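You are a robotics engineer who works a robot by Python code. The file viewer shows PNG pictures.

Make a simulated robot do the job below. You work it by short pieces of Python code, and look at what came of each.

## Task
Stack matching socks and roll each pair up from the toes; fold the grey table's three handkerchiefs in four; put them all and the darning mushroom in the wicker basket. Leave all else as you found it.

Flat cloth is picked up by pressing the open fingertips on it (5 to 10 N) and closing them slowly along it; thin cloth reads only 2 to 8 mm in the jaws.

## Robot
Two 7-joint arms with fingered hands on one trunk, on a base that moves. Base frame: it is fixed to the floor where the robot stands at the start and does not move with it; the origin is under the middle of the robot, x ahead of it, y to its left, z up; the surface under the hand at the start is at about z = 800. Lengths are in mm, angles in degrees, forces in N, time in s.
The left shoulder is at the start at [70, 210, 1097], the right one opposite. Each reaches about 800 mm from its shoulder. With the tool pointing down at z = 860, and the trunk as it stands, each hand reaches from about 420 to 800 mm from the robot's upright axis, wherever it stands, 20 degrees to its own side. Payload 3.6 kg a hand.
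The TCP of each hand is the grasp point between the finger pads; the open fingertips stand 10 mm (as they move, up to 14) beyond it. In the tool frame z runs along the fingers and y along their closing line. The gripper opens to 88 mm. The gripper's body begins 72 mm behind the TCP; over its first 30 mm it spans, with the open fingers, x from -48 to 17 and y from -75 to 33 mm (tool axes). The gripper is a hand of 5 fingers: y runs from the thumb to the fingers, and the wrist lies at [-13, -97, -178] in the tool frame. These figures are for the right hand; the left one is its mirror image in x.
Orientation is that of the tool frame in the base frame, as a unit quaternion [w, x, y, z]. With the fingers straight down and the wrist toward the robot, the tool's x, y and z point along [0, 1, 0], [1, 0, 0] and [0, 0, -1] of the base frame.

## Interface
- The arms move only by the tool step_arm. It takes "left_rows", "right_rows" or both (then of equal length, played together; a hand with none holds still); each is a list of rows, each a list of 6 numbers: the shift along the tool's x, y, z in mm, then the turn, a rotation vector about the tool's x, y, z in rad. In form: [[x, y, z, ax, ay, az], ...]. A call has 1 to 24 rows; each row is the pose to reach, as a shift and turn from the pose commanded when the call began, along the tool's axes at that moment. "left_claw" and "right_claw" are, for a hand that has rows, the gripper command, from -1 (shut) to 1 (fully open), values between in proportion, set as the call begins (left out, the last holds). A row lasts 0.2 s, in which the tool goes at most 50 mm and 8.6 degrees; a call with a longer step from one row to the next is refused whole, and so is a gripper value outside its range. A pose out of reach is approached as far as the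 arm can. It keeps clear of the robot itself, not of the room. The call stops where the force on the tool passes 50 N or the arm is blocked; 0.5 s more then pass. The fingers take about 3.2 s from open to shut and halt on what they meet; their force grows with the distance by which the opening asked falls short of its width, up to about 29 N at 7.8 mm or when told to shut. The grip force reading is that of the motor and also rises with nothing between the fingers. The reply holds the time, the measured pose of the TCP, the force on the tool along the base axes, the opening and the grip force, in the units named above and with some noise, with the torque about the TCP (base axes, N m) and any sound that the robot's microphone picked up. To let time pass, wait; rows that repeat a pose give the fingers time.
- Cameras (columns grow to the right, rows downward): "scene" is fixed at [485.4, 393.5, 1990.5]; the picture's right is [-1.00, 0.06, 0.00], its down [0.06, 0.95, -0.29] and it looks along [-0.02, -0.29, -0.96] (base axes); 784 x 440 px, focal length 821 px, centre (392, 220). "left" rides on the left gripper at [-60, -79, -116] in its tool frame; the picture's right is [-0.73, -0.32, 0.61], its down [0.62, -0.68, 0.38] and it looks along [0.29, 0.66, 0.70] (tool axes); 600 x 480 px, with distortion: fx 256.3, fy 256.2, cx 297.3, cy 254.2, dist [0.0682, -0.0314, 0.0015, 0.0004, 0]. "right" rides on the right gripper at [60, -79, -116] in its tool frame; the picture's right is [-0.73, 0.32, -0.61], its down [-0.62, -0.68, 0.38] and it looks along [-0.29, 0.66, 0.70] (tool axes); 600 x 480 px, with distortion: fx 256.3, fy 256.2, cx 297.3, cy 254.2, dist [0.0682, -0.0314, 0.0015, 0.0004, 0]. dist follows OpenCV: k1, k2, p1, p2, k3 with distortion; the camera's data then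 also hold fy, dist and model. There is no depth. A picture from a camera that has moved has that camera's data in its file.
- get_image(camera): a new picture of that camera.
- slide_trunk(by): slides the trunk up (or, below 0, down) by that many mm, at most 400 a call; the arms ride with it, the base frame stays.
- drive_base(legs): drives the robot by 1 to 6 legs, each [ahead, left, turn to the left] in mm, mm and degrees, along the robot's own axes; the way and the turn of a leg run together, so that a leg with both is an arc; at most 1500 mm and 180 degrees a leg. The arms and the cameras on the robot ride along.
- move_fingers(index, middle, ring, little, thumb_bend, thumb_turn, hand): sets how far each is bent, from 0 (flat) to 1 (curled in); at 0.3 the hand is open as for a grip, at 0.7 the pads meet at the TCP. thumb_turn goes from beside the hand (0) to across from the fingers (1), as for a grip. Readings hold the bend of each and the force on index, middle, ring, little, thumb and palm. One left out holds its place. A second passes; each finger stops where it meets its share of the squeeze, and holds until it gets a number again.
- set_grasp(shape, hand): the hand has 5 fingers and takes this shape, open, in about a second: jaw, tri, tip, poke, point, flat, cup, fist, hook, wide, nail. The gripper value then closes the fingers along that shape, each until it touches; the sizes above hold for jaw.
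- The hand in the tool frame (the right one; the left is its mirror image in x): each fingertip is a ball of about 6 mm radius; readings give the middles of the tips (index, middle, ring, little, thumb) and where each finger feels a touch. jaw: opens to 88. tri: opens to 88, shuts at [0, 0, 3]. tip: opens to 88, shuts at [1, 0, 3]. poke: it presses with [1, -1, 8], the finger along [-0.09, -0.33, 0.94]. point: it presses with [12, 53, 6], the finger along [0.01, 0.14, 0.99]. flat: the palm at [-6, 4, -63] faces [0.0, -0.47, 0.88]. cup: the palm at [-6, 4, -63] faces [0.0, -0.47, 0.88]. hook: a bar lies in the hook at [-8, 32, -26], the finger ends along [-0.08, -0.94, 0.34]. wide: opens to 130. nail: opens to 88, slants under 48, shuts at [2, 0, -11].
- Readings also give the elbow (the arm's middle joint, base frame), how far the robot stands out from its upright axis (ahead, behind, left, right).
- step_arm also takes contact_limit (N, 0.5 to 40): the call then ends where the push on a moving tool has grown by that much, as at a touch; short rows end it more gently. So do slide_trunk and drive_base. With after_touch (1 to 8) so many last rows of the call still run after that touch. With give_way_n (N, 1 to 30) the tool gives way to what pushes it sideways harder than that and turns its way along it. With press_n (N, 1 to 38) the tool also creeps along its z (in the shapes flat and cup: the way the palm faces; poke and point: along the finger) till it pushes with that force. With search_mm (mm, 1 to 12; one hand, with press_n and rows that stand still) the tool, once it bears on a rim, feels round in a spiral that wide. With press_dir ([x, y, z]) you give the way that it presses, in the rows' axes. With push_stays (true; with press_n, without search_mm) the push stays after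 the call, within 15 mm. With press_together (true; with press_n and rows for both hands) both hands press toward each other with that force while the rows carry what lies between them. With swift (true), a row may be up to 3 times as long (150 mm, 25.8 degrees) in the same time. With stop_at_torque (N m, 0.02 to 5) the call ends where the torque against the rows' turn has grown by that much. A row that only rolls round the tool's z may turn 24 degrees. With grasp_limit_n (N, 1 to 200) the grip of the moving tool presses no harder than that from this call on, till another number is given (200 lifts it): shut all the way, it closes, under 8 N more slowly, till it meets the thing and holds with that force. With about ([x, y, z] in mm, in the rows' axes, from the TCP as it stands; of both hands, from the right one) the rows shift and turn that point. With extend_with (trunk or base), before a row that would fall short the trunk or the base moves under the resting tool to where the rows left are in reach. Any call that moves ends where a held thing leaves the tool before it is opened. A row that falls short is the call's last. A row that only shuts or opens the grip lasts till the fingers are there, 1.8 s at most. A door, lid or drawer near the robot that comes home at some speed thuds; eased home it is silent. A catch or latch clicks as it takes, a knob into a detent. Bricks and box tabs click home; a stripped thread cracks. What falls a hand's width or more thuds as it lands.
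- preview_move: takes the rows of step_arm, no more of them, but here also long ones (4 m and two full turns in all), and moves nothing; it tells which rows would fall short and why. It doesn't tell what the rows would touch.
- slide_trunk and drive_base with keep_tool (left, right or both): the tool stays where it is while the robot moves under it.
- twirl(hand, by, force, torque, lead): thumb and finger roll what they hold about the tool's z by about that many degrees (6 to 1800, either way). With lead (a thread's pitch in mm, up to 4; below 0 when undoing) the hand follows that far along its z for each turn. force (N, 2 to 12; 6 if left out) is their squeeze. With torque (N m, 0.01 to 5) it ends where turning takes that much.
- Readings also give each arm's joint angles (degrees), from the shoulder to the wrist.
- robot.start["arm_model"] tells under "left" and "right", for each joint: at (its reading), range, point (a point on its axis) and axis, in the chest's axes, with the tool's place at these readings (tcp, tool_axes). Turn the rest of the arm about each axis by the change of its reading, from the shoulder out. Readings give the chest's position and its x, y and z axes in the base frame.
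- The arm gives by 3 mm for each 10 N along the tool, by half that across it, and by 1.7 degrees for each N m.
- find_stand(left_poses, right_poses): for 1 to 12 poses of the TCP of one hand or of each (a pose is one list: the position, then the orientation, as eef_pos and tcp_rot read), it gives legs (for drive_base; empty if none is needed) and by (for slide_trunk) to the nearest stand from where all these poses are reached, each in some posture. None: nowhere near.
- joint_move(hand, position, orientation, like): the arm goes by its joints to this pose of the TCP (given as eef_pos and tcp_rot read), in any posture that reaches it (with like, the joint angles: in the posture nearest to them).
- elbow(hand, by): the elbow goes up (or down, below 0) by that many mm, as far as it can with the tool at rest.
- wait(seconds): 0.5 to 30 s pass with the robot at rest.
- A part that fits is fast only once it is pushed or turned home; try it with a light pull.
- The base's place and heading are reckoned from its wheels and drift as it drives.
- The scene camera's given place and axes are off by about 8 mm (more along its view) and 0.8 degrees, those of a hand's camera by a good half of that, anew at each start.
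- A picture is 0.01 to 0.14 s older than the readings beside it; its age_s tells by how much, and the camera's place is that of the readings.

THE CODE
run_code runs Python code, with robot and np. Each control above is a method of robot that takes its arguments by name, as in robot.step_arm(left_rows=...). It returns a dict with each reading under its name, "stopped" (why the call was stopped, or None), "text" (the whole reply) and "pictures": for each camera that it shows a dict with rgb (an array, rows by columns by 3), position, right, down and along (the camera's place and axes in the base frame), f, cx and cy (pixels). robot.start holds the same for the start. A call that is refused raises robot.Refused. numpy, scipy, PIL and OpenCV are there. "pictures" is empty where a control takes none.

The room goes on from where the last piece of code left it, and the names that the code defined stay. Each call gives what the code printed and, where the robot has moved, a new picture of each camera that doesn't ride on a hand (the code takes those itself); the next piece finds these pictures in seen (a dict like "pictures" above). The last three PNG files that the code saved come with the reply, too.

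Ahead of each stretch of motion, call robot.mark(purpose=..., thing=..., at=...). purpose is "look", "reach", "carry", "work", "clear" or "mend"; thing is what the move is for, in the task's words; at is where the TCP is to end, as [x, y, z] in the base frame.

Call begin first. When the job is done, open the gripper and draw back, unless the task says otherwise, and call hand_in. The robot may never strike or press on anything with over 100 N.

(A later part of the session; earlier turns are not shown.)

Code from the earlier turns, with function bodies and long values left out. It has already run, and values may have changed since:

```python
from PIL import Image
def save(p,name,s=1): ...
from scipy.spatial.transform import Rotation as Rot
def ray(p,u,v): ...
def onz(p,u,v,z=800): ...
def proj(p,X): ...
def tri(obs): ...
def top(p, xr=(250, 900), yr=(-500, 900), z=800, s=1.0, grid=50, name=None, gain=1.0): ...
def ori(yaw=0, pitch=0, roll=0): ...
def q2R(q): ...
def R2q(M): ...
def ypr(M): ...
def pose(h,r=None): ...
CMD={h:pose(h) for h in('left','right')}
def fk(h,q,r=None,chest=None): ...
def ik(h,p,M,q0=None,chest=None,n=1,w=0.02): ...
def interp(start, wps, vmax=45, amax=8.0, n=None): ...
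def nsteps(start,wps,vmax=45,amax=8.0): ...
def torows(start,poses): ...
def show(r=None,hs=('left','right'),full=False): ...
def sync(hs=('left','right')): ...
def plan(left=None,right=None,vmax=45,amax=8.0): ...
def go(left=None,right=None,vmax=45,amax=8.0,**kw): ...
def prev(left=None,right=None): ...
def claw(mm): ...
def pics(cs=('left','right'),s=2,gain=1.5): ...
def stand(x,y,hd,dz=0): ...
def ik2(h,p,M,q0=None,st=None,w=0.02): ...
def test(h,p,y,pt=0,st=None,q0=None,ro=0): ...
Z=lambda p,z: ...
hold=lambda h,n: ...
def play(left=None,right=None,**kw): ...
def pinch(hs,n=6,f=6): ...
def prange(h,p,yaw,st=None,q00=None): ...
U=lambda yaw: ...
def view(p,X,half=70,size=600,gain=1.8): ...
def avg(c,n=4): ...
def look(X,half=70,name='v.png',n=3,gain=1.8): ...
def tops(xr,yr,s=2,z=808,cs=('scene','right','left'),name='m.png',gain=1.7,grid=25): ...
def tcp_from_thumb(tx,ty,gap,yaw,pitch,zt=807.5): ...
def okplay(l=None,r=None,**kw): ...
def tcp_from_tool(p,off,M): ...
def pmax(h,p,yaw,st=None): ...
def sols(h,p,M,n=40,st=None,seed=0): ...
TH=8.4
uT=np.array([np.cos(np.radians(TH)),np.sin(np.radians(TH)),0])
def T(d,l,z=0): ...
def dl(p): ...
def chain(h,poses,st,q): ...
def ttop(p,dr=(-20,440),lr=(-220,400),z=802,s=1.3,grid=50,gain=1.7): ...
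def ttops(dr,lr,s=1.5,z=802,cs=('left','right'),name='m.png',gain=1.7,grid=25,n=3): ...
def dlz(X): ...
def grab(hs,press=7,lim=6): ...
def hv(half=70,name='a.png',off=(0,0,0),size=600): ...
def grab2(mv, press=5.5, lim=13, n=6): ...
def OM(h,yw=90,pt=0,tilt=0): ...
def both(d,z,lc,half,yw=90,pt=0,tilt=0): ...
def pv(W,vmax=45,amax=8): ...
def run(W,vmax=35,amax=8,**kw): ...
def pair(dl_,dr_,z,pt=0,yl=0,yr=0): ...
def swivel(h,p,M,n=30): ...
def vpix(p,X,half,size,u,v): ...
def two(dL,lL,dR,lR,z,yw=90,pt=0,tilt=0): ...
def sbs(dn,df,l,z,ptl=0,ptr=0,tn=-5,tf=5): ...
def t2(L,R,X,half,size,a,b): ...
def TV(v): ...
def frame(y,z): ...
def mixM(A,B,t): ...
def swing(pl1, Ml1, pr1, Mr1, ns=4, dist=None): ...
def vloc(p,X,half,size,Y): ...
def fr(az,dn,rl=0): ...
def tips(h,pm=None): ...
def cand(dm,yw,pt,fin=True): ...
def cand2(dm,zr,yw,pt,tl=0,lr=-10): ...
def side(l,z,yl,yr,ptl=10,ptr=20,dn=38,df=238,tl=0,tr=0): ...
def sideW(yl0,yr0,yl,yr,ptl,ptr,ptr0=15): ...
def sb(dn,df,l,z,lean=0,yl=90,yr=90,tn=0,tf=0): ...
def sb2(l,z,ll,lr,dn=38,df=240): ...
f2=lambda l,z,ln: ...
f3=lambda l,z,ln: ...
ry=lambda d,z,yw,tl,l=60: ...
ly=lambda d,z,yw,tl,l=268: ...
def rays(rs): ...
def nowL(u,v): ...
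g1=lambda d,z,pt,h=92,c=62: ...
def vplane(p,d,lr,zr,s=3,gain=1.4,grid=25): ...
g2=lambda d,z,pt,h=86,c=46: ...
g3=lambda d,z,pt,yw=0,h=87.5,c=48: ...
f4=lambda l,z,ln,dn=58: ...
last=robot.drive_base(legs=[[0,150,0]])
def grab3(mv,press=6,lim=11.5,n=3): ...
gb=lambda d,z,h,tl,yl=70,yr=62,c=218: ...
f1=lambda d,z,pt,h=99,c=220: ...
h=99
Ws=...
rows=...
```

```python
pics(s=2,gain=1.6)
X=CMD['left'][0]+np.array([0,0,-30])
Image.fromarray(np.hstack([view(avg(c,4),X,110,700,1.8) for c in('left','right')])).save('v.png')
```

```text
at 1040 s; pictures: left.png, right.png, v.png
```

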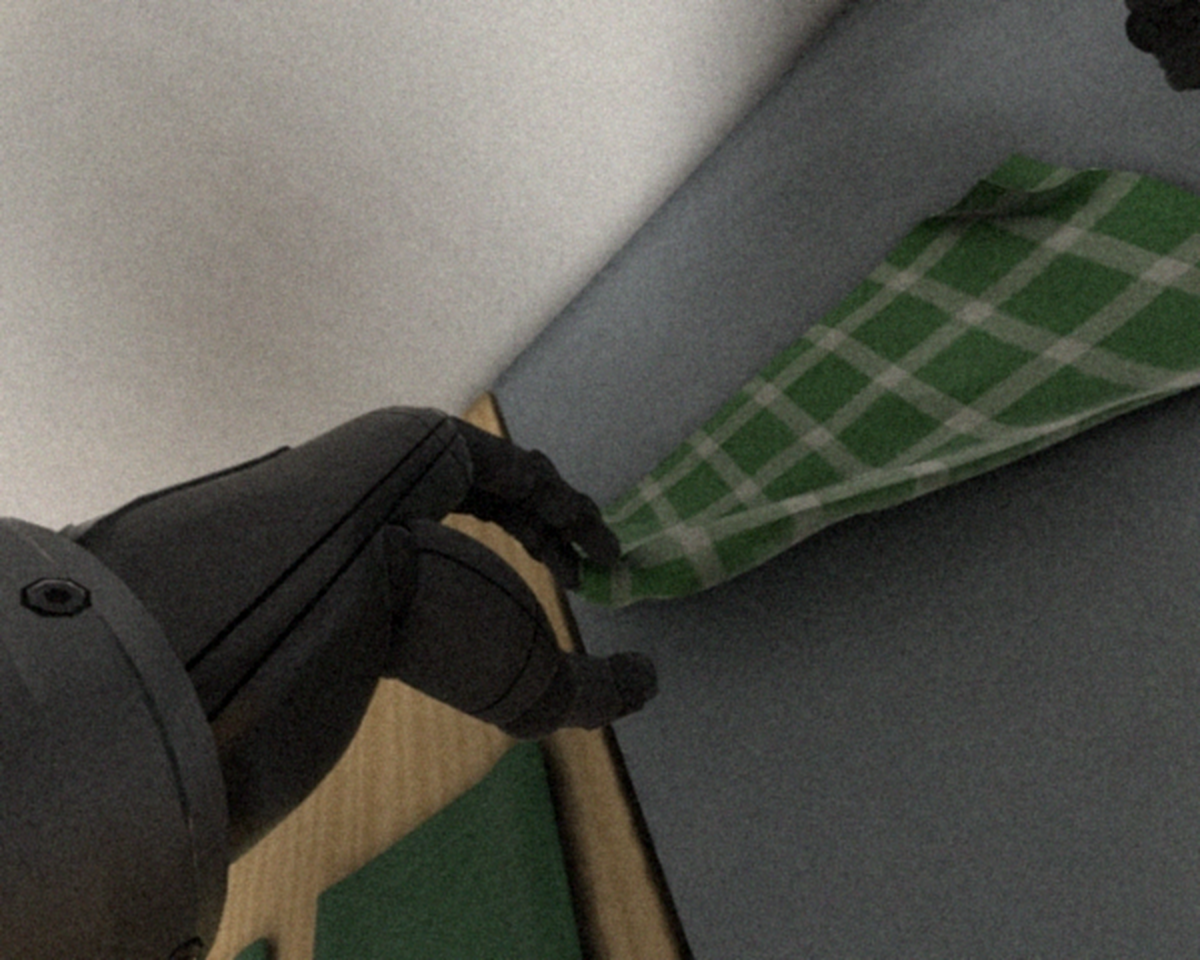

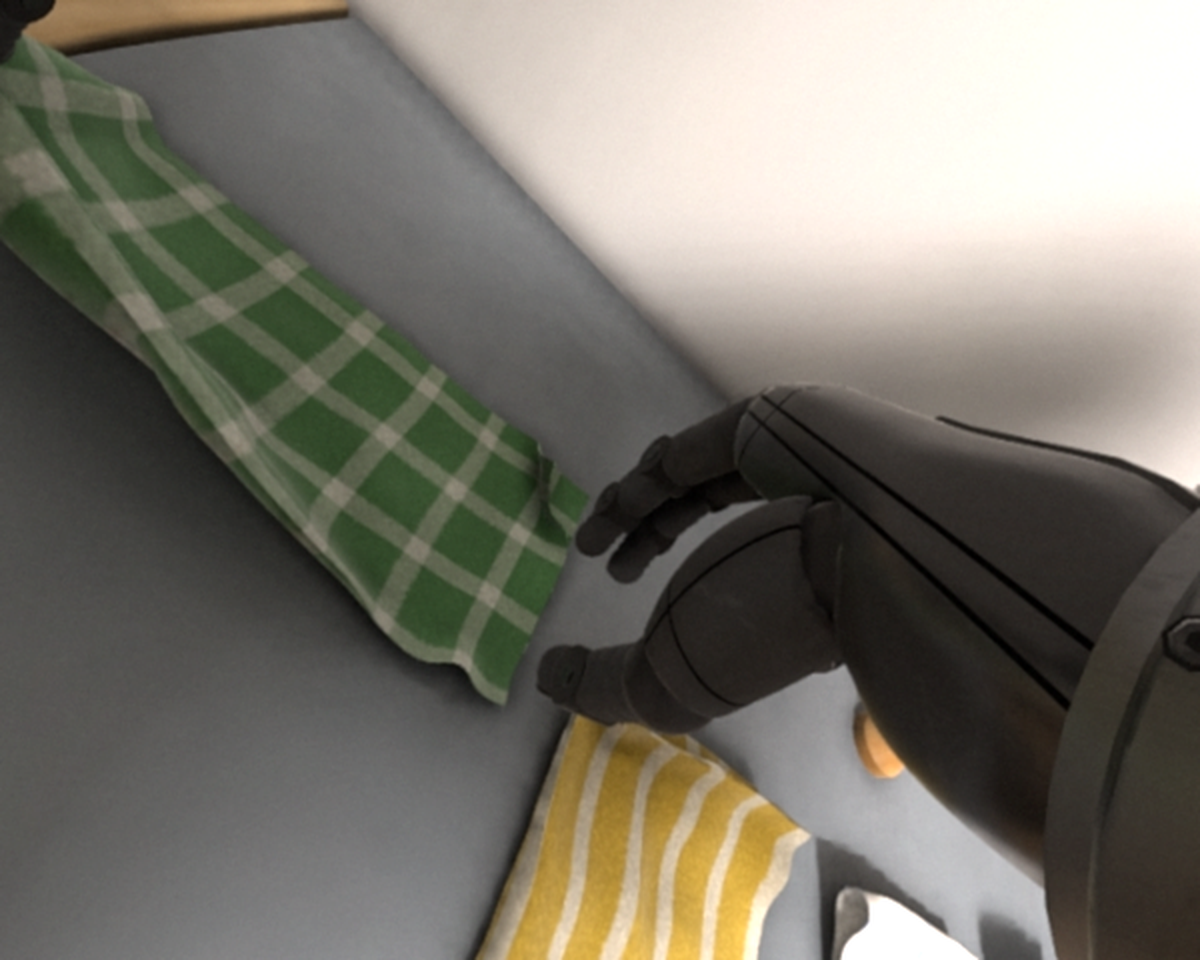

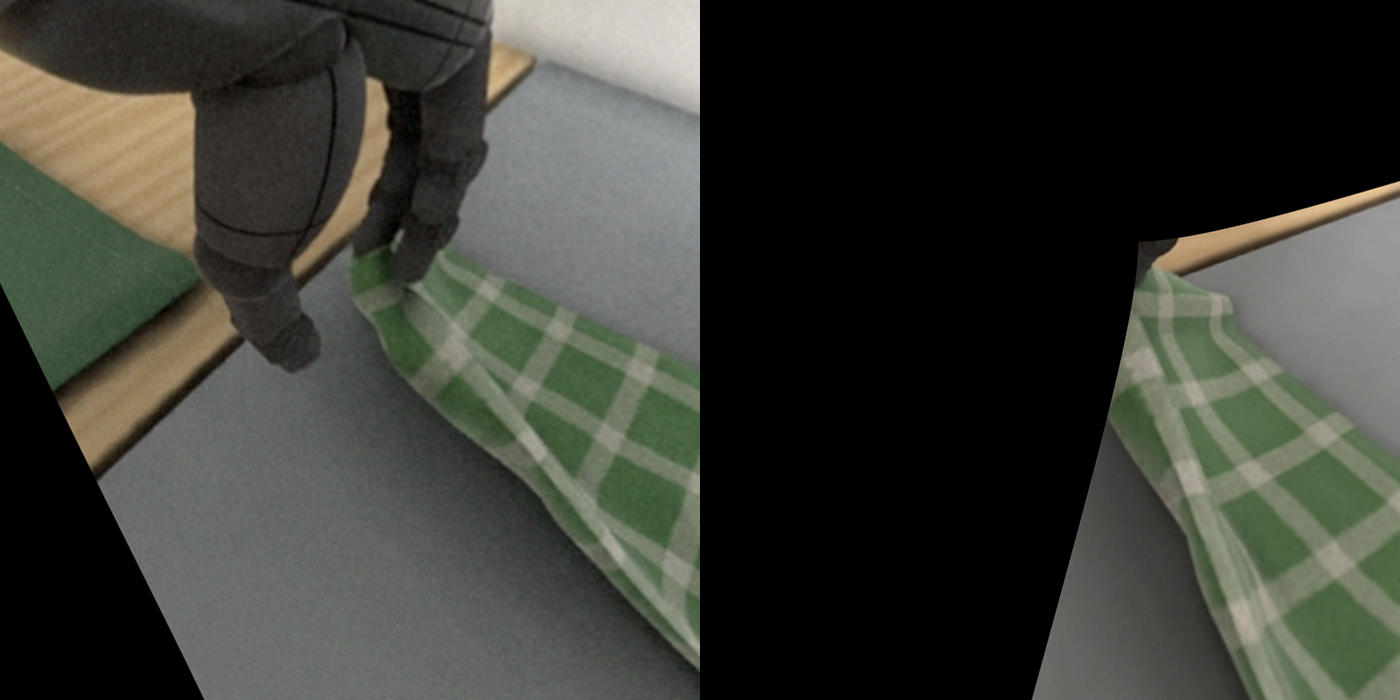

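```python
ttops((60,300),(60,400),s=2.2,gain=1.8)
X=CMD['left'][0]+TV([21,0,-5])
Image.fromarray(view(avg('left',6),X,35,700,2.4)).save('v.png')
```

```text
at 1040 s; pictures: m.png, v.png
```

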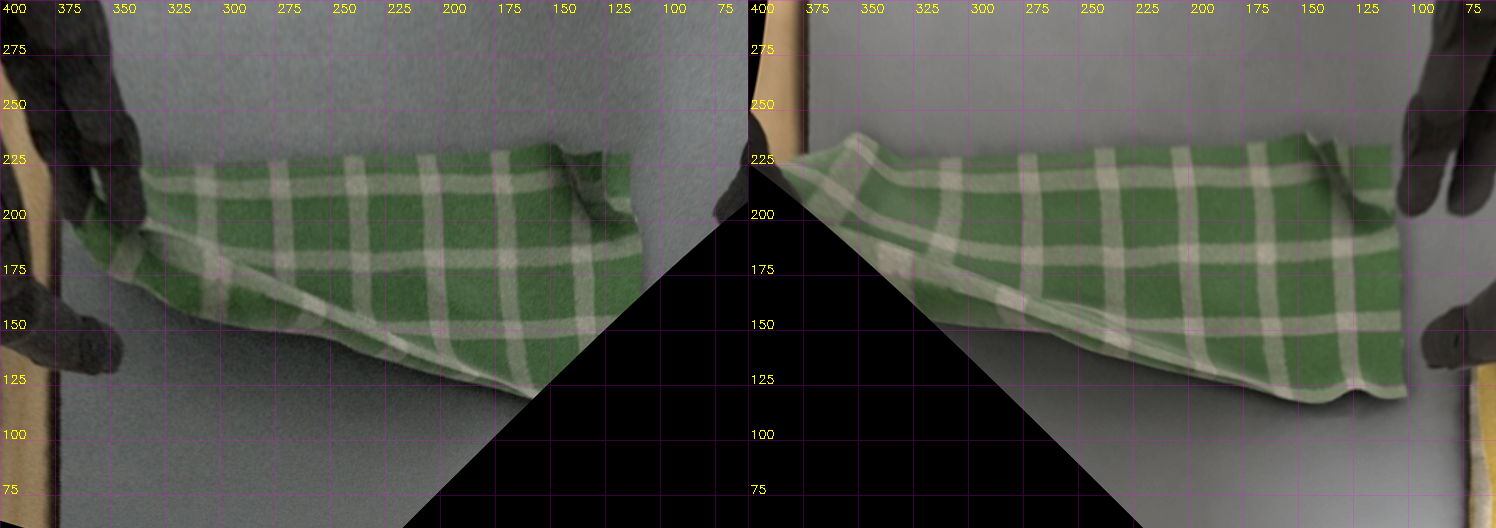

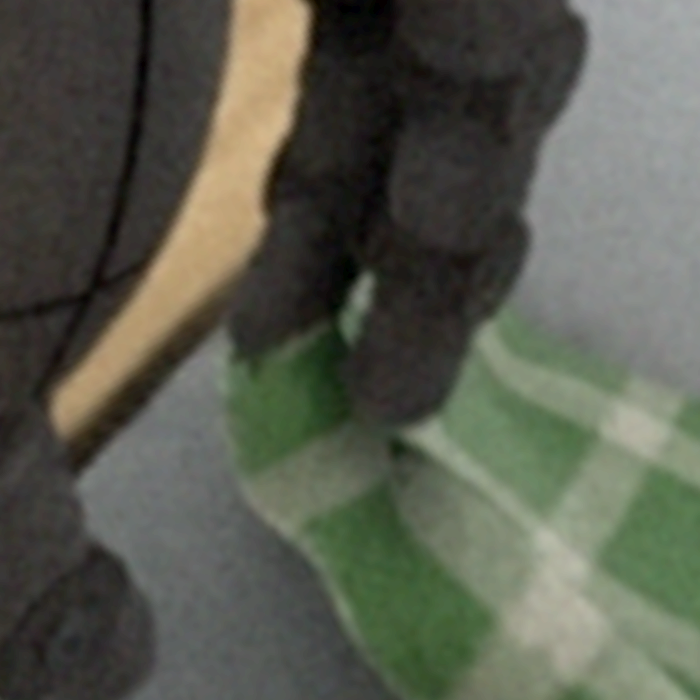

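```python
robot.mark(purpose='mend',thing='green handkerchief',at=T(89,320,821).tolist())
M=CMD['left'][1]
l=interp(CMD['left'],[(T(104,320,848),M),(T(89,320,821),M)],n=[2,2]);l+= [l[-1]]
okplay(l,None)
last=robot.move_fingers(hand='left',index=0.47,middle=0.70); sync()
show(hs=('left',),full=True)
X=CMD['left'][0]+TV([21,0,-5])
Image.fromarray(np.hstack([view(avg('left',6),X,60,700,2.4),view(avg('right',4),X,60,700,2.0)])).save('v.png')
```

```text
t 1043.0 stopped None
  left [375.7 629.6 820.8] ypr [8.5 0.2 0. ] F [-0.5, 0.6, -0.4] gap 38.0 gf 0.0 ff [0.1, 0.0, 0.1, 0.0, 0.0, 0.0] q [74, 44, -121, 127, 14, -73, 108]
    tips [[-4.8, 31.1, 2.7], [9.8, 10.2, 5.3], [21.1, -6.3, -46.0], [30.1, -6.7, -51.8], [-0.8, -22.0, 2.9]] bend [0.47, 0.65, 0.95, 0.96, 0.56, 1.0] elbow [231.0, 882.0, 1136.0]
at 1043 s; pictures: scene, v.png
```

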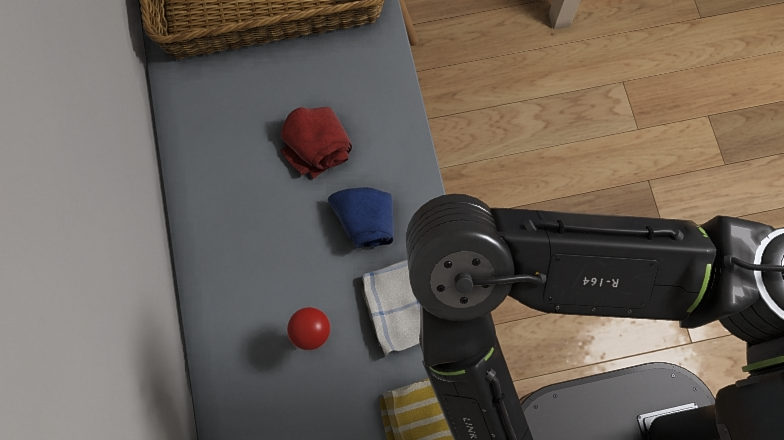

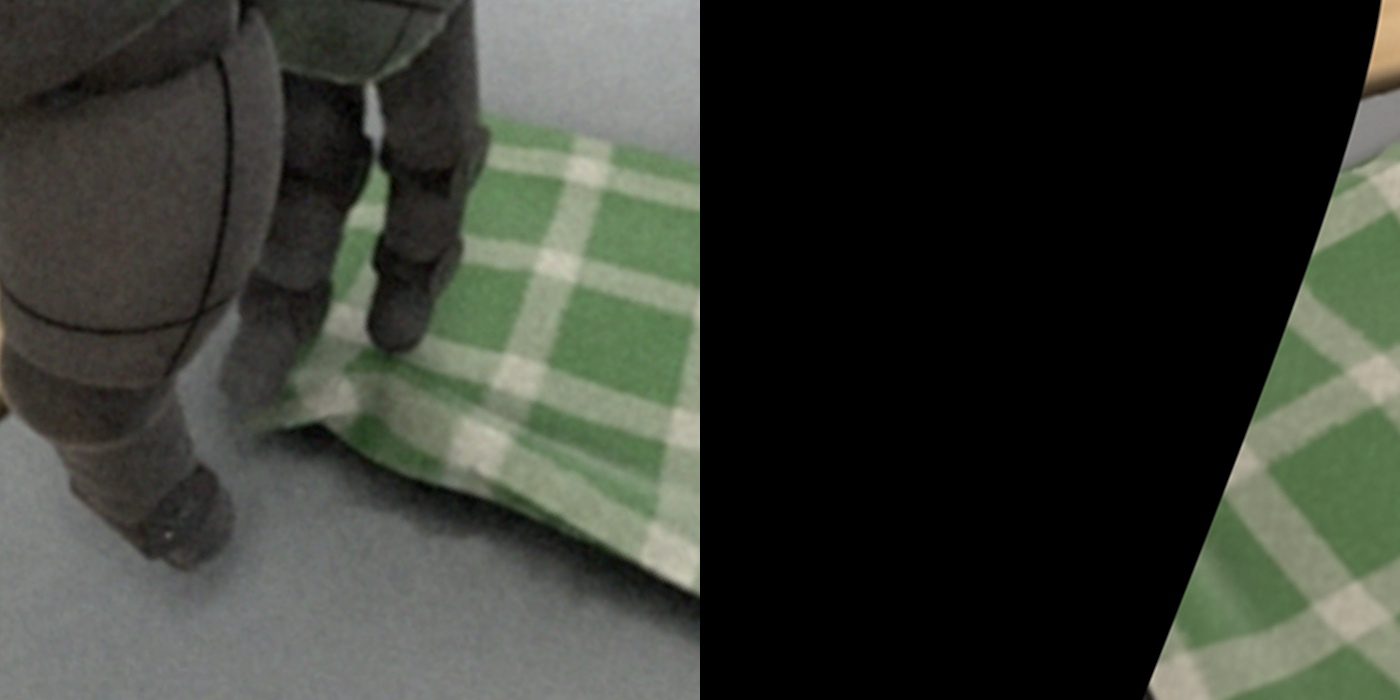

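```python
robot.mark(purpose='clear',thing='green handkerchief',at=T(92,318,875).tolist())
l=interp(CMD['left'],[(T(92,320,875),M)],n=[3]);l+= [l[-1]]
okplay(l,None)
show(hs=('left',),full=True)
ttops((60,300),(60,400),s=2.2,gain=1.8)
X=T(140,280,803)
Image.fromarray(np.hstack([view(avg('left',6),X,100,700,2.2),view(avg('right',4),X,100,700,2.0)])).save('v.png')
```

```text
t 1044.3 stopped None
  left [379.1 630.5 875.2] ypr [8.5 0.2 0. ] F [-0.4, 0.2, -0.8] gap 38.4 gf 0.0 ff [0.0, 0.0, 0.0, 0.1, 0.1, 0.0] q [82, 47, -118, 134, 22, -76, 105]
    tips [[-4.8, 31.1, 2.7], [9.9, 5.7, 2.9], [21.1, -6.3, -46.0], [30.1, -6.7, -51.8], [-0.8, -22.0, 2.9]] bend [0.47, 0.7, 0.95, 0.96, 0.57, 1.0] elbow [228.0, 893.0, 1167.0]
at 1044 s; pictures: scene, m.png, v.png
```

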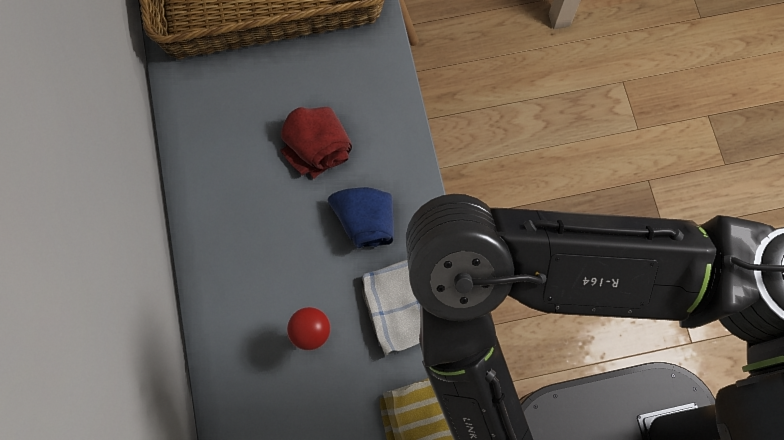

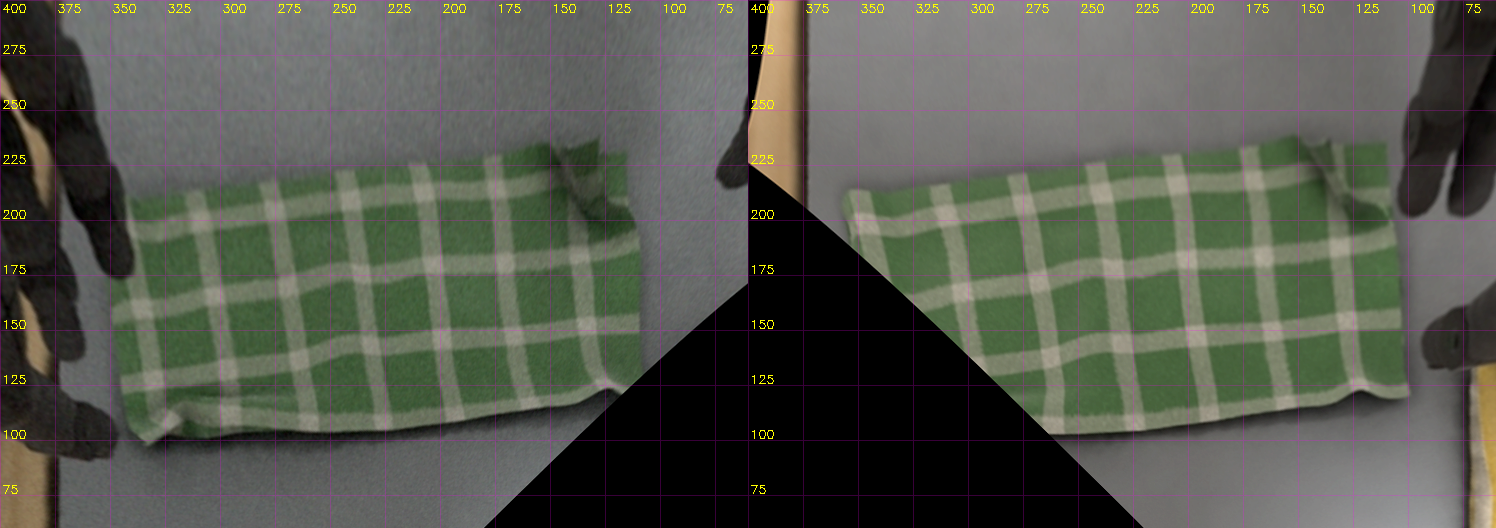

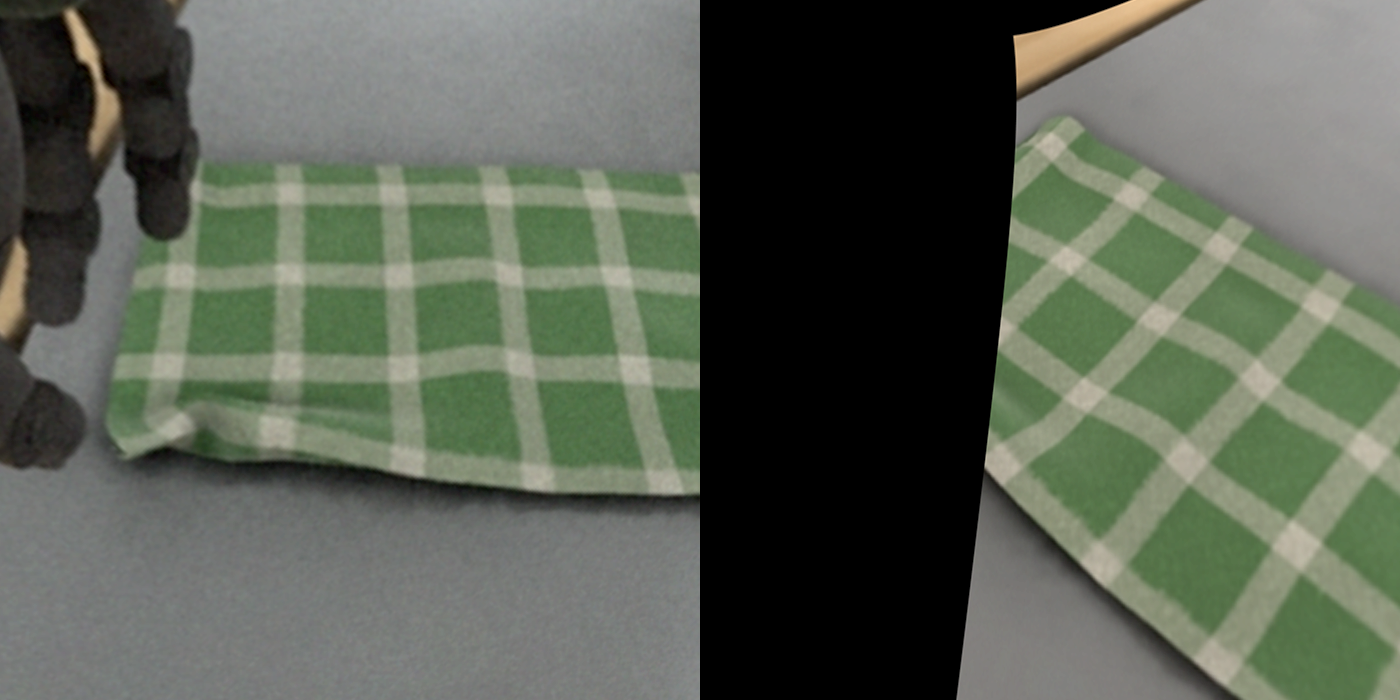

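```python
X=T(218,128,806)
Lp,Rp=avg('left',8),avg('right',6)
Image.fromarray(np.hstack([view(Lp,X,45,700,2.4),view(Rp,X,45,700,2.0)])).save('v.png')
print(dlz(np.array(Lp['position'])),dlz(np.array(Rp['position'])))
```

```text
[ 13.8 260.9 991.9] [ 51.9 179.  991.8]
at 1044 s; pictures: v.png
```

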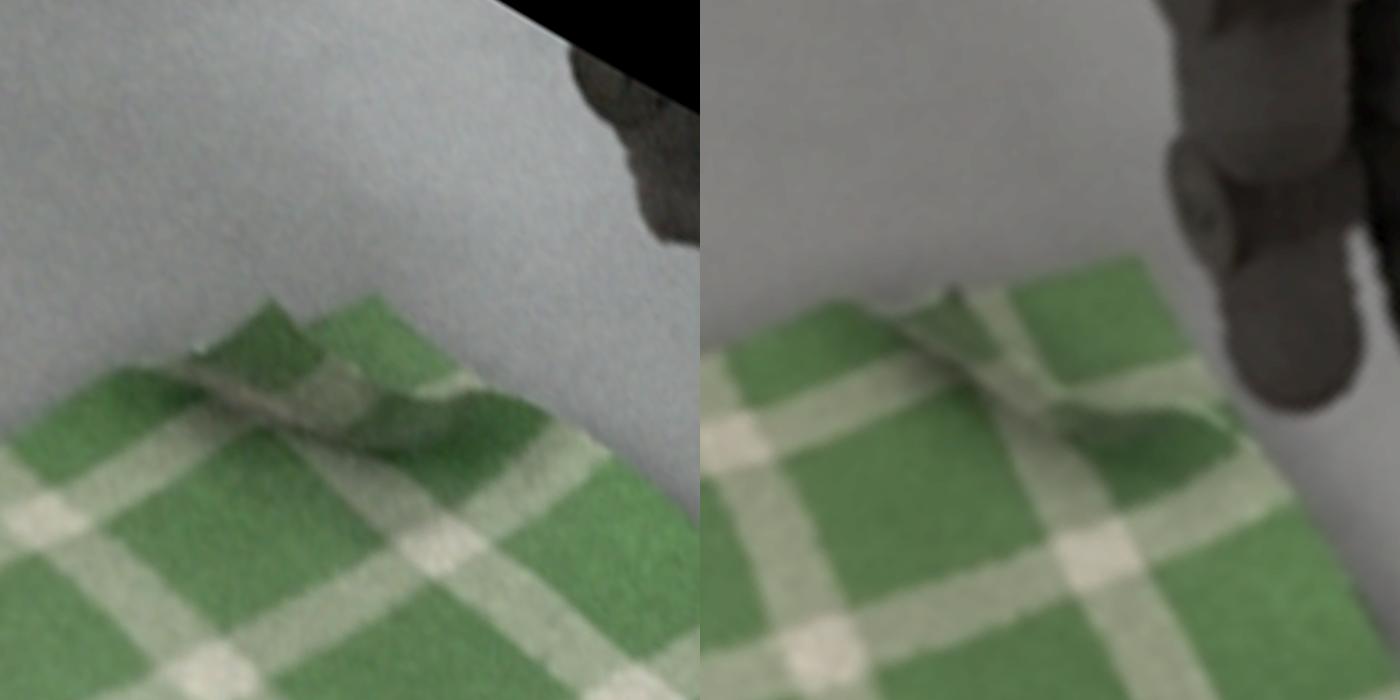

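```python
print(t2(Lp,Rp,X,45,700,(272,297),(255,286)))
print(t2(Lp,Rp,X,45,700,(377,294),(438,256)))
print(t2(Lp,Rp,X,45,700,(440,542),(400,553)))
```

```text
(array([218.9, 139.5, 819.1]), [0.8, 0.8])
(array([246.3, 105.4, 789.2]), [0.7, 0.7])
(array([198.1, 127.2, 787.5]), [0.1, 0.1])
at 1044 s; pictures: none, as the robot has not moved
```

```python
for pt in (-8,8):
    Mx=ori(TH,pt); print(pt,[(Mx@np.array(t))[2].round(1) for t in ([7.3,21.2,3.5],[-0.3,-20.4,2.6])])
Mr=None
for pt in (-8,8):
    Mx=ori(TH,pt)
    if (Mx@np.array([7.3,21.2,3.5]))[2]<(Mx@np.array([-0.3,-20.4,2.6]))[2]: Mr=Mx
off=Mr@np.array([0,21,3.2])
def tipat(d,l,h): return (T(d,l,801+6.2+h)-off,Mr)
robot.mark(purpose='mend',thing='green handkerchief',at=tipat(240,108,4)[0].tolist())
r=interp(CMD['right'],[tipat(176,160,30),tipat(184,168,5),tipat(240,108,3.5),tipat(246,104,25),(T(190,110,880),ori(TH+16,0))],n=[2,1,6,1,2])
okplay(None,r+[r[-1]])
show()
ttops((60,300),(60,400),s=2.2,gain=1.8)
Lp,Rp=avg('left',8),avg('right',6)
Image.fromarray(np.hstack([view(Lp,X,45,700,2.4),view(Rp,X,45,700,2.0)])).save('v.png')
```

```text
-8 [np.float64(-0.5), np.float64(-5.4)]
8 [np.float64(-6.4), np.float64(0.3)]
Traceback (most recent call last):
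  File "code300", line 12, in <module>
    okplay(None,r+[r[-1]])
    ~~~~~~^^^^^^^^^^^^^^^^
  File "code35", line 10, in okplay
    return play(l,r,**kw)
  File "code12", line 4, in play
    r=_play0(left,right,**kw)
  File "code4", line 86, in play
    last=robot.step_arm(**a)
Refused: row 11 steps farther than a row can; nothing moved
at 1044 s; pictures: scene
```

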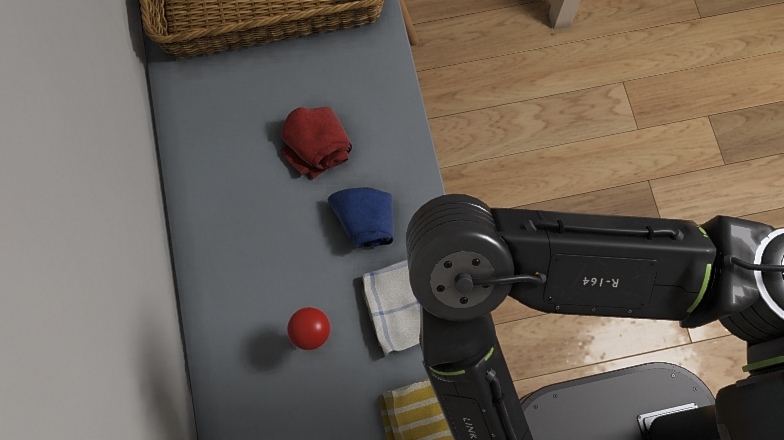

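```python
r=interp(CMD['right'],[tipat(176,160,30),tipat(184,168,5),tipat(240,108,3.5),tipat(246,104,25),(T(180,110,880),ori(TH+16,0))],n=[2,1,6,1,3])
okplay(None,r+[r[-1]])
show()
ttops((60,300),(60,400),s=2.2,gain=1.8)
Lp,Rp=avg('left',8),avg('right',6)
Image.fromarray(np.hstack([view(Lp,X,45,700,2.4),view(Rp,X,45,700,2.0)])).save('v.png')
```

```text
t 1047.4 stopped None
  left [379.2 630.4 874.9] ypr [8.5 0.2 0. ] F [-0.8, 0.5, -0.8] gap 38.4 gf 0.1 ff [0.0, 0.0, 0.0, 0.0, 0.0, 0.0] q [81, 47, -118, 134, 22, -76, 104]
  right [496.3 435.1 880.7] ypr [24.2  0.1 -0.3] F [0.8, 0.1, 0.5] gap 29.3 gf 0.0 ff [0.1, 0.0, 0.0, 0.0, 0.1, 0.0] q [95, 32, -126, 114, 34, -53, 96]
at 1047 s; pictures: scene, m.png, v.png
```

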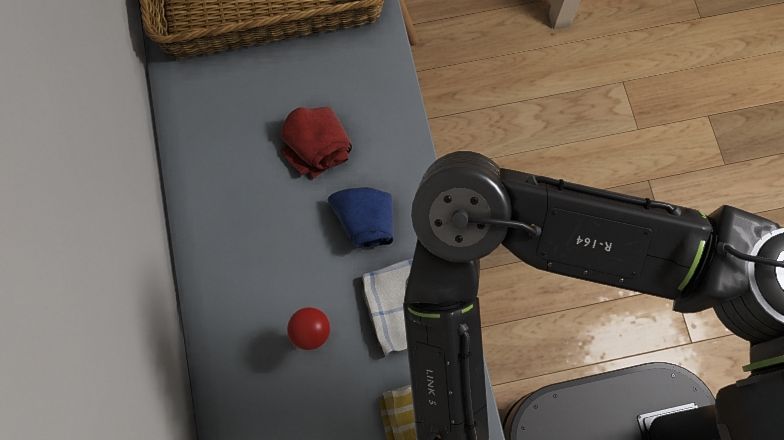

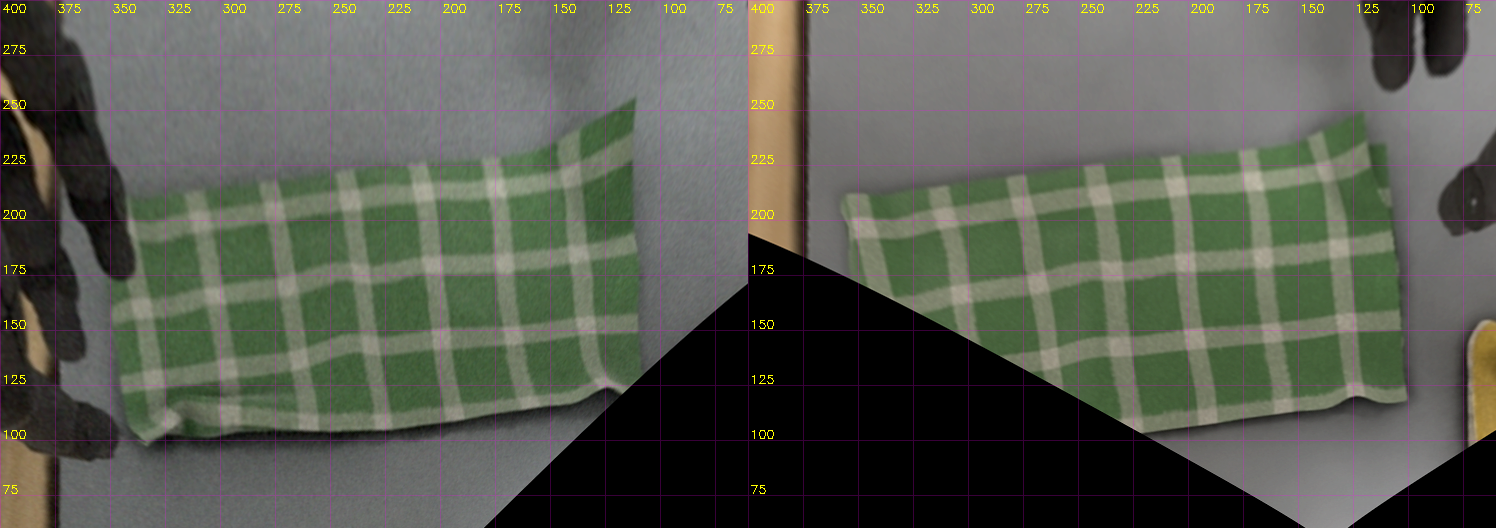

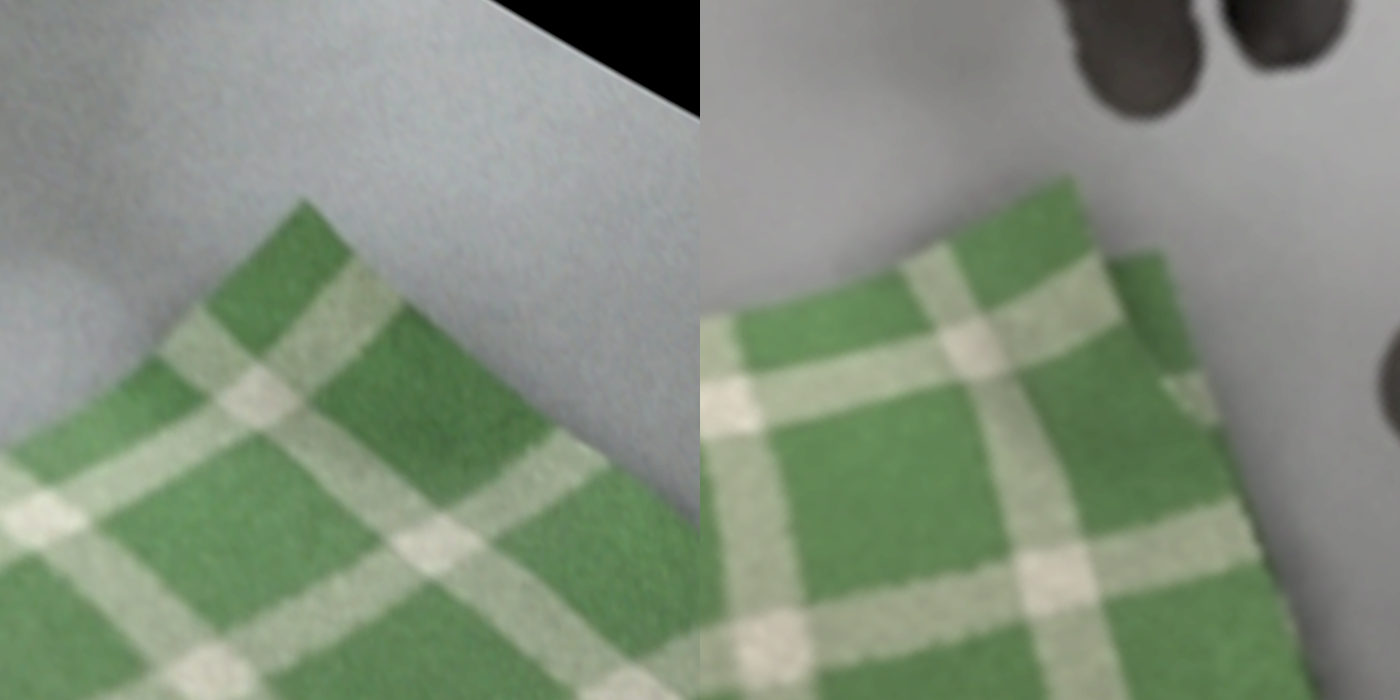

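```python
def sbsr(c,sp,z,rot,ptl=0,ptr=0,tn=-5,tf=5):
    # c=(d,l) of the near (right) hand; whole rig turned by rot about z
    R=Rot.from_euler('z',rot,degrees=True).as_matrix()
    pr=T(c[0],c[1],z); pl=pr+R@uT*sp
    return (pl,R@OM('left',90,ptl,tf)),(pr,R@OM('right',90,ptr,tn))
G=lambda z:sbsr((121,225.5),76,z,5)
W=[((T(190,305,878),OM('left',55,0,3)),(T(125,150,878),OM('right',70,0,-3))),G(858),G(835)]
print(pv(W+[G(812)]))
robot.mark(purpose='reach',thing='green handkerchief',at=G(812)[1][0].tolist())
run(W,vmax=35,amax=8,lc=claw(54),rc=claw(54))
show(full=True)
ttops((60,300),(60,400),s=2.2,gain=1.8)
```

```text
['every row is in reach']
t 1050.6 stopped None
  left [495.8 558.  834.2] ypr [-76.6   0.1  -4.9] F [-0.7, 0.0, 0.2] gap 54.0 gf 0.1 ff [0.0, 0.0, 0.0, 0.0, 0.1, 0.0] q [77, 29, -109, 78, 120, -39, -55]
    tips [[-7.3, 31.6, 4.2], [7.9, 33.1, 3.9], [21.1, -6.3, -46.0], [30.1, -6.7, -51.8], [0.1, -33.1, 3.1]] bend [0.46, 0.46, 0.95, 0.96, 0.45, 1.0] elbow [290.0, 817.0, 1144.0]
  right [421.3 540.9 834.8] ypr [103.5  -0.2  -5.1] F [0.7, 0.3, 0.4] gap 54.3 gf 0.1 ff [0.0, 0.0, 0.1, 0.0, 0.0, 0.0] q [100, 6, -145, 96, 28, 5, 57]
    tips [[7.0, 32.2, 3.5], [-7.2, 32.5, 3.0], [-21.0, -5.6, -47.0], [-30.1, -7.3, -52.0], [-0.1, -33.8, 3.4]] bend [0.45, 0.46, 0.95, 0.96, 0.45, 0.99] elbow [407.0, 271.0, 1248.0]
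at 1051 s; pictures: scene, m.png
```

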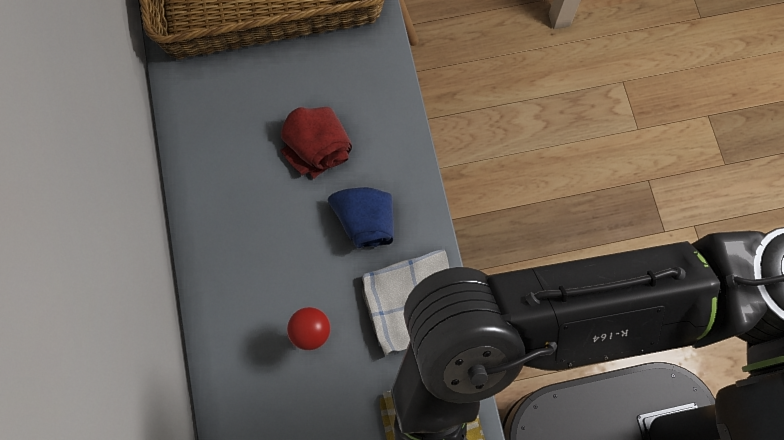

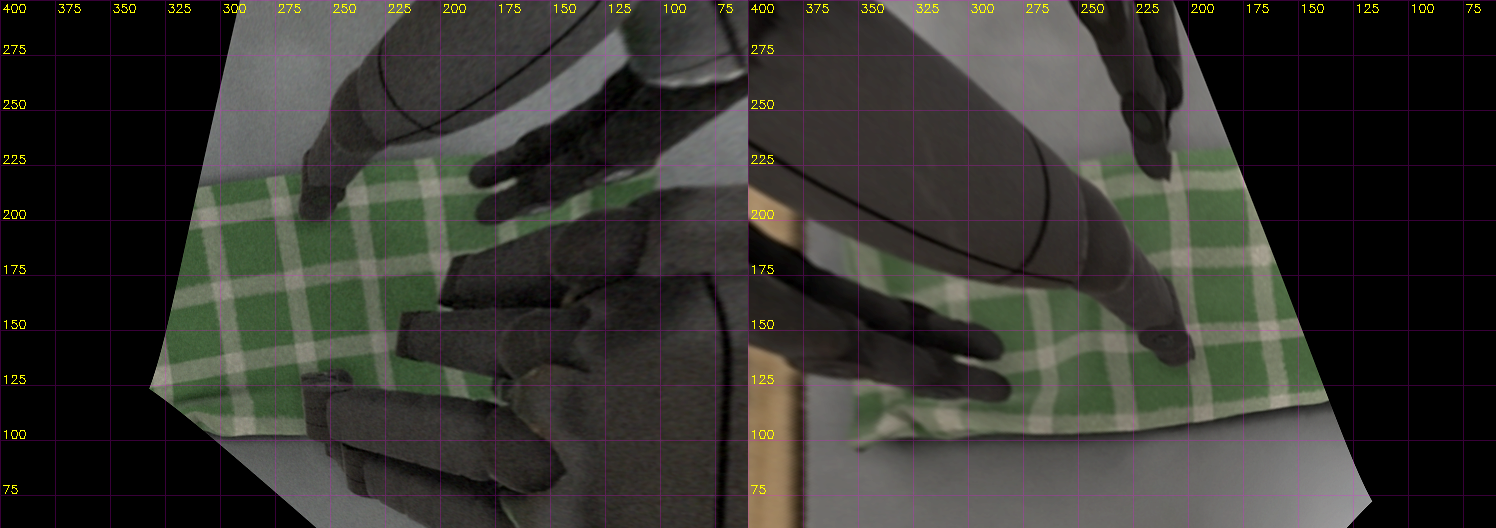

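```python
robot.mark(purpose='work',thing='green handkerchief',at=G(812)[1][0].tolist())
g=lambda z:sbsr((122.5,225.5),75,z,5)
run([g(815)],vmax=12)
grab3({'left':[0,0,0],'right':[0,0,0]},press=7,lim=13,n=6)
show(full=True)
hv(70)
```

```text
[('left', 810.3, 6.0), ('right', 810.9, 2.7)]
[('left', 810.7, 8.3), ('right', 810.6, 6.9)]
t 1058.9 stopped None
  left [495.2 558.  810.4] ypr [-76.4   0.2  -4.9] F [-0.4, 1.0, 6.7] gap 0.0 gf 12.7 ff [0.0, 0.0, 0.0, 0.0, 0.1, 0.0] q [74, 27, -107, 74, 120, -39, -58]
    tips [[-10.0, -0.2, 2.8], [10.0, -0.3, 0.4], [20.9, -2.9, -54.9], [30.9, -4.5, -60.2], [-1.5, -11.4, 3.3]] bend [0.7, 0.72, 1.0, 1.0, 0.67, 1.0] elbow [289.9, 809.0, 1126.0]
  right [423.9 541.7 811.2] ypr [ 1.034e+02  1.000e-01 -4.900e+00] F [-0.1, 0.3, 7.6] gap 0.0 gf 13.3 ff [0.0, 0.0, 0.0, 0.0, 0.0, 0.0] q [96, 5, -146, 92, 27, 5, 56]
    tips [[7.0, 3.1, 2.7], [-8.0, 1.0, 5.0], [-21.2, -3.4, -54.7], [-31.2, -4.2, -59.0], [-2.3, -9.9, 3.2]] bend [0.7, 0.71, 1.0, 1.0, 0.7, 1.0] elbow [408.0, 276.0, 1226.0]
at 1059 s; pictures: scene, a.png
```

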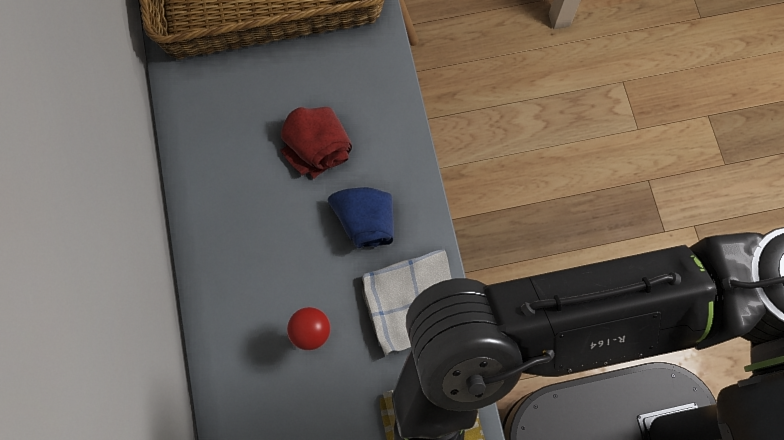

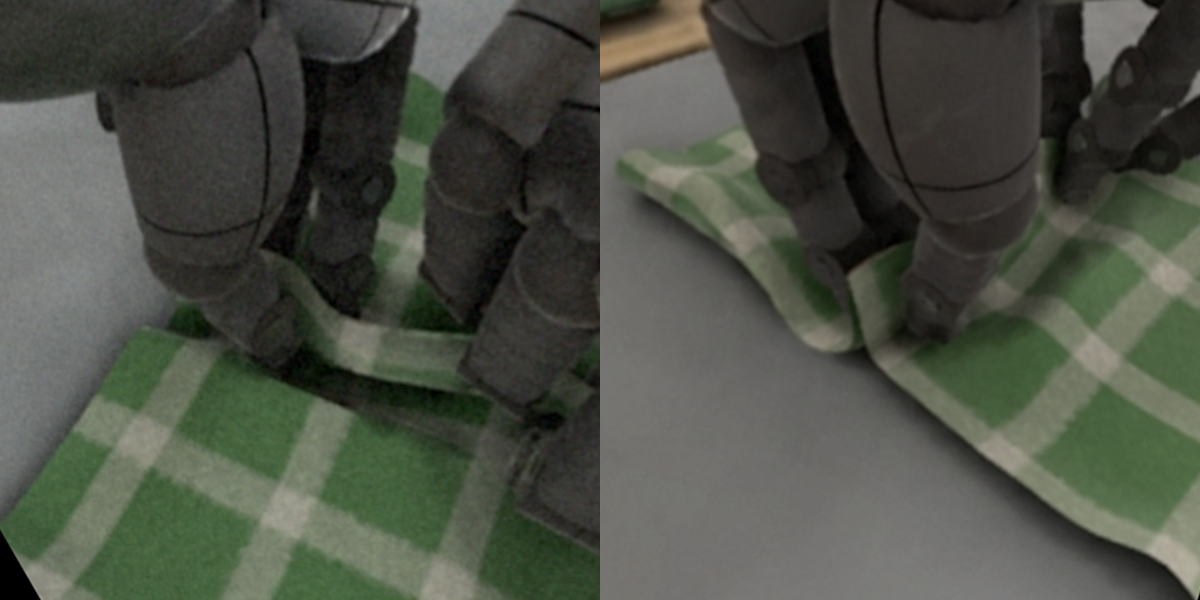

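```python
robot.mark(purpose='work',thing='green handkerchief',at=g(975)[1][0].tolist())
run([g(830),g(870)],vmax=15,lc=-1,rc=-1,grasp_limit_n=10)
show()
hv(110,off=(0,0,-30))
```

```text
t 1060.4 stopped None
  left [495.6 558.8 870.5] ypr [-77.   -0.3  -5.1] F [-1.3, -0.6, -0.5] gap 0.0 gf 10.0 ff [0.0, 0.0, 0.0, 0.1, 0.0, 0.1] q [81, 31, -107, 82, 120, -42, -52]
  right [423.6 539.9 871.3] ypr [103.6   0.2  -4.9] F [1.4, 0.9, 0.6] gap 0.0 gf 9.9 ff [0.0, 0.1, 0.0, 0.1, 0.1, 0.0] q [108, 5, -146, 100, 30, 6, 59]
at 1060 s; pictures: scene, a.png
```

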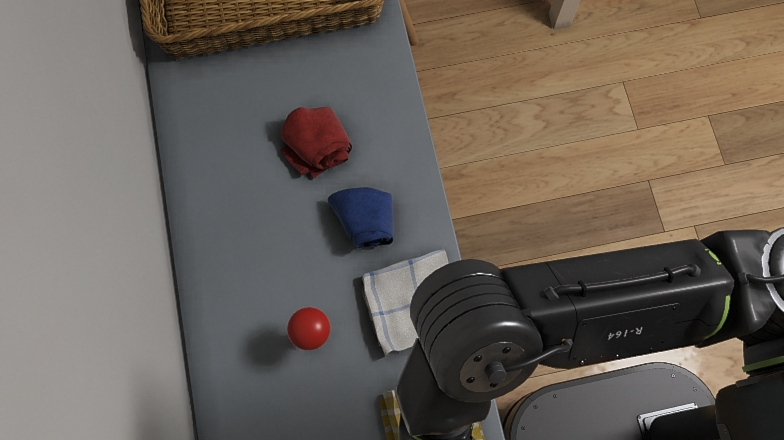

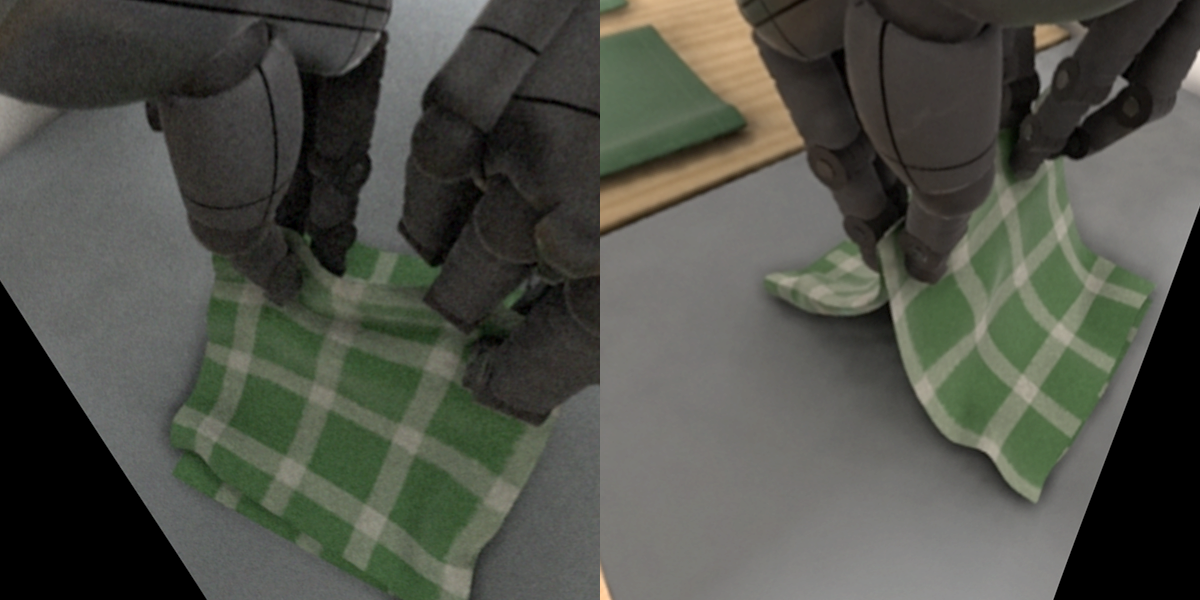

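```python
run([g(945),sbsr((122.5,215),75,1000,5)],vmax=25)
show()
hv(110,off=(0,0,-50))
print({k:last[k] for k in last if 'stand' in k or 'base' in k or 'trunk' in k or 'out' in k})
```

```text
t 1062.3 stopped None
  left [498.1 548.  999.8] ypr [-76.6   0.1  -4.9] F [-1.3, -0.4, -0.6] gap 0.0 gf 10.1 ff [0.0, 0.0, 0.0, 0.1, 0.0, 0.0] q [96, 33, -105, 91, 122, -50, -40]
  right [425.7 530.4 999.5] ypr [103.5  -0.3  -5. ] F [1.4, 1.0, 0.5] gap 0.0 gf 10.0 ff [0.0, 0.1, 0.0, 0.1, 0.0, 0.0] q [130, 7, -147, 110, 23, 16, 77]
{"left joints allow a turn about the tool's z of": [40.0, -30.0], "right joints allow a turn about the tool's z of": [180.0, -80.0], 'trunk travel left (down, up)': [-751.0, 189.0], 'stands out': [580.0, 270.0, 430.0, 300.0]}
at 1062 s; pictures: scene, a.png
```

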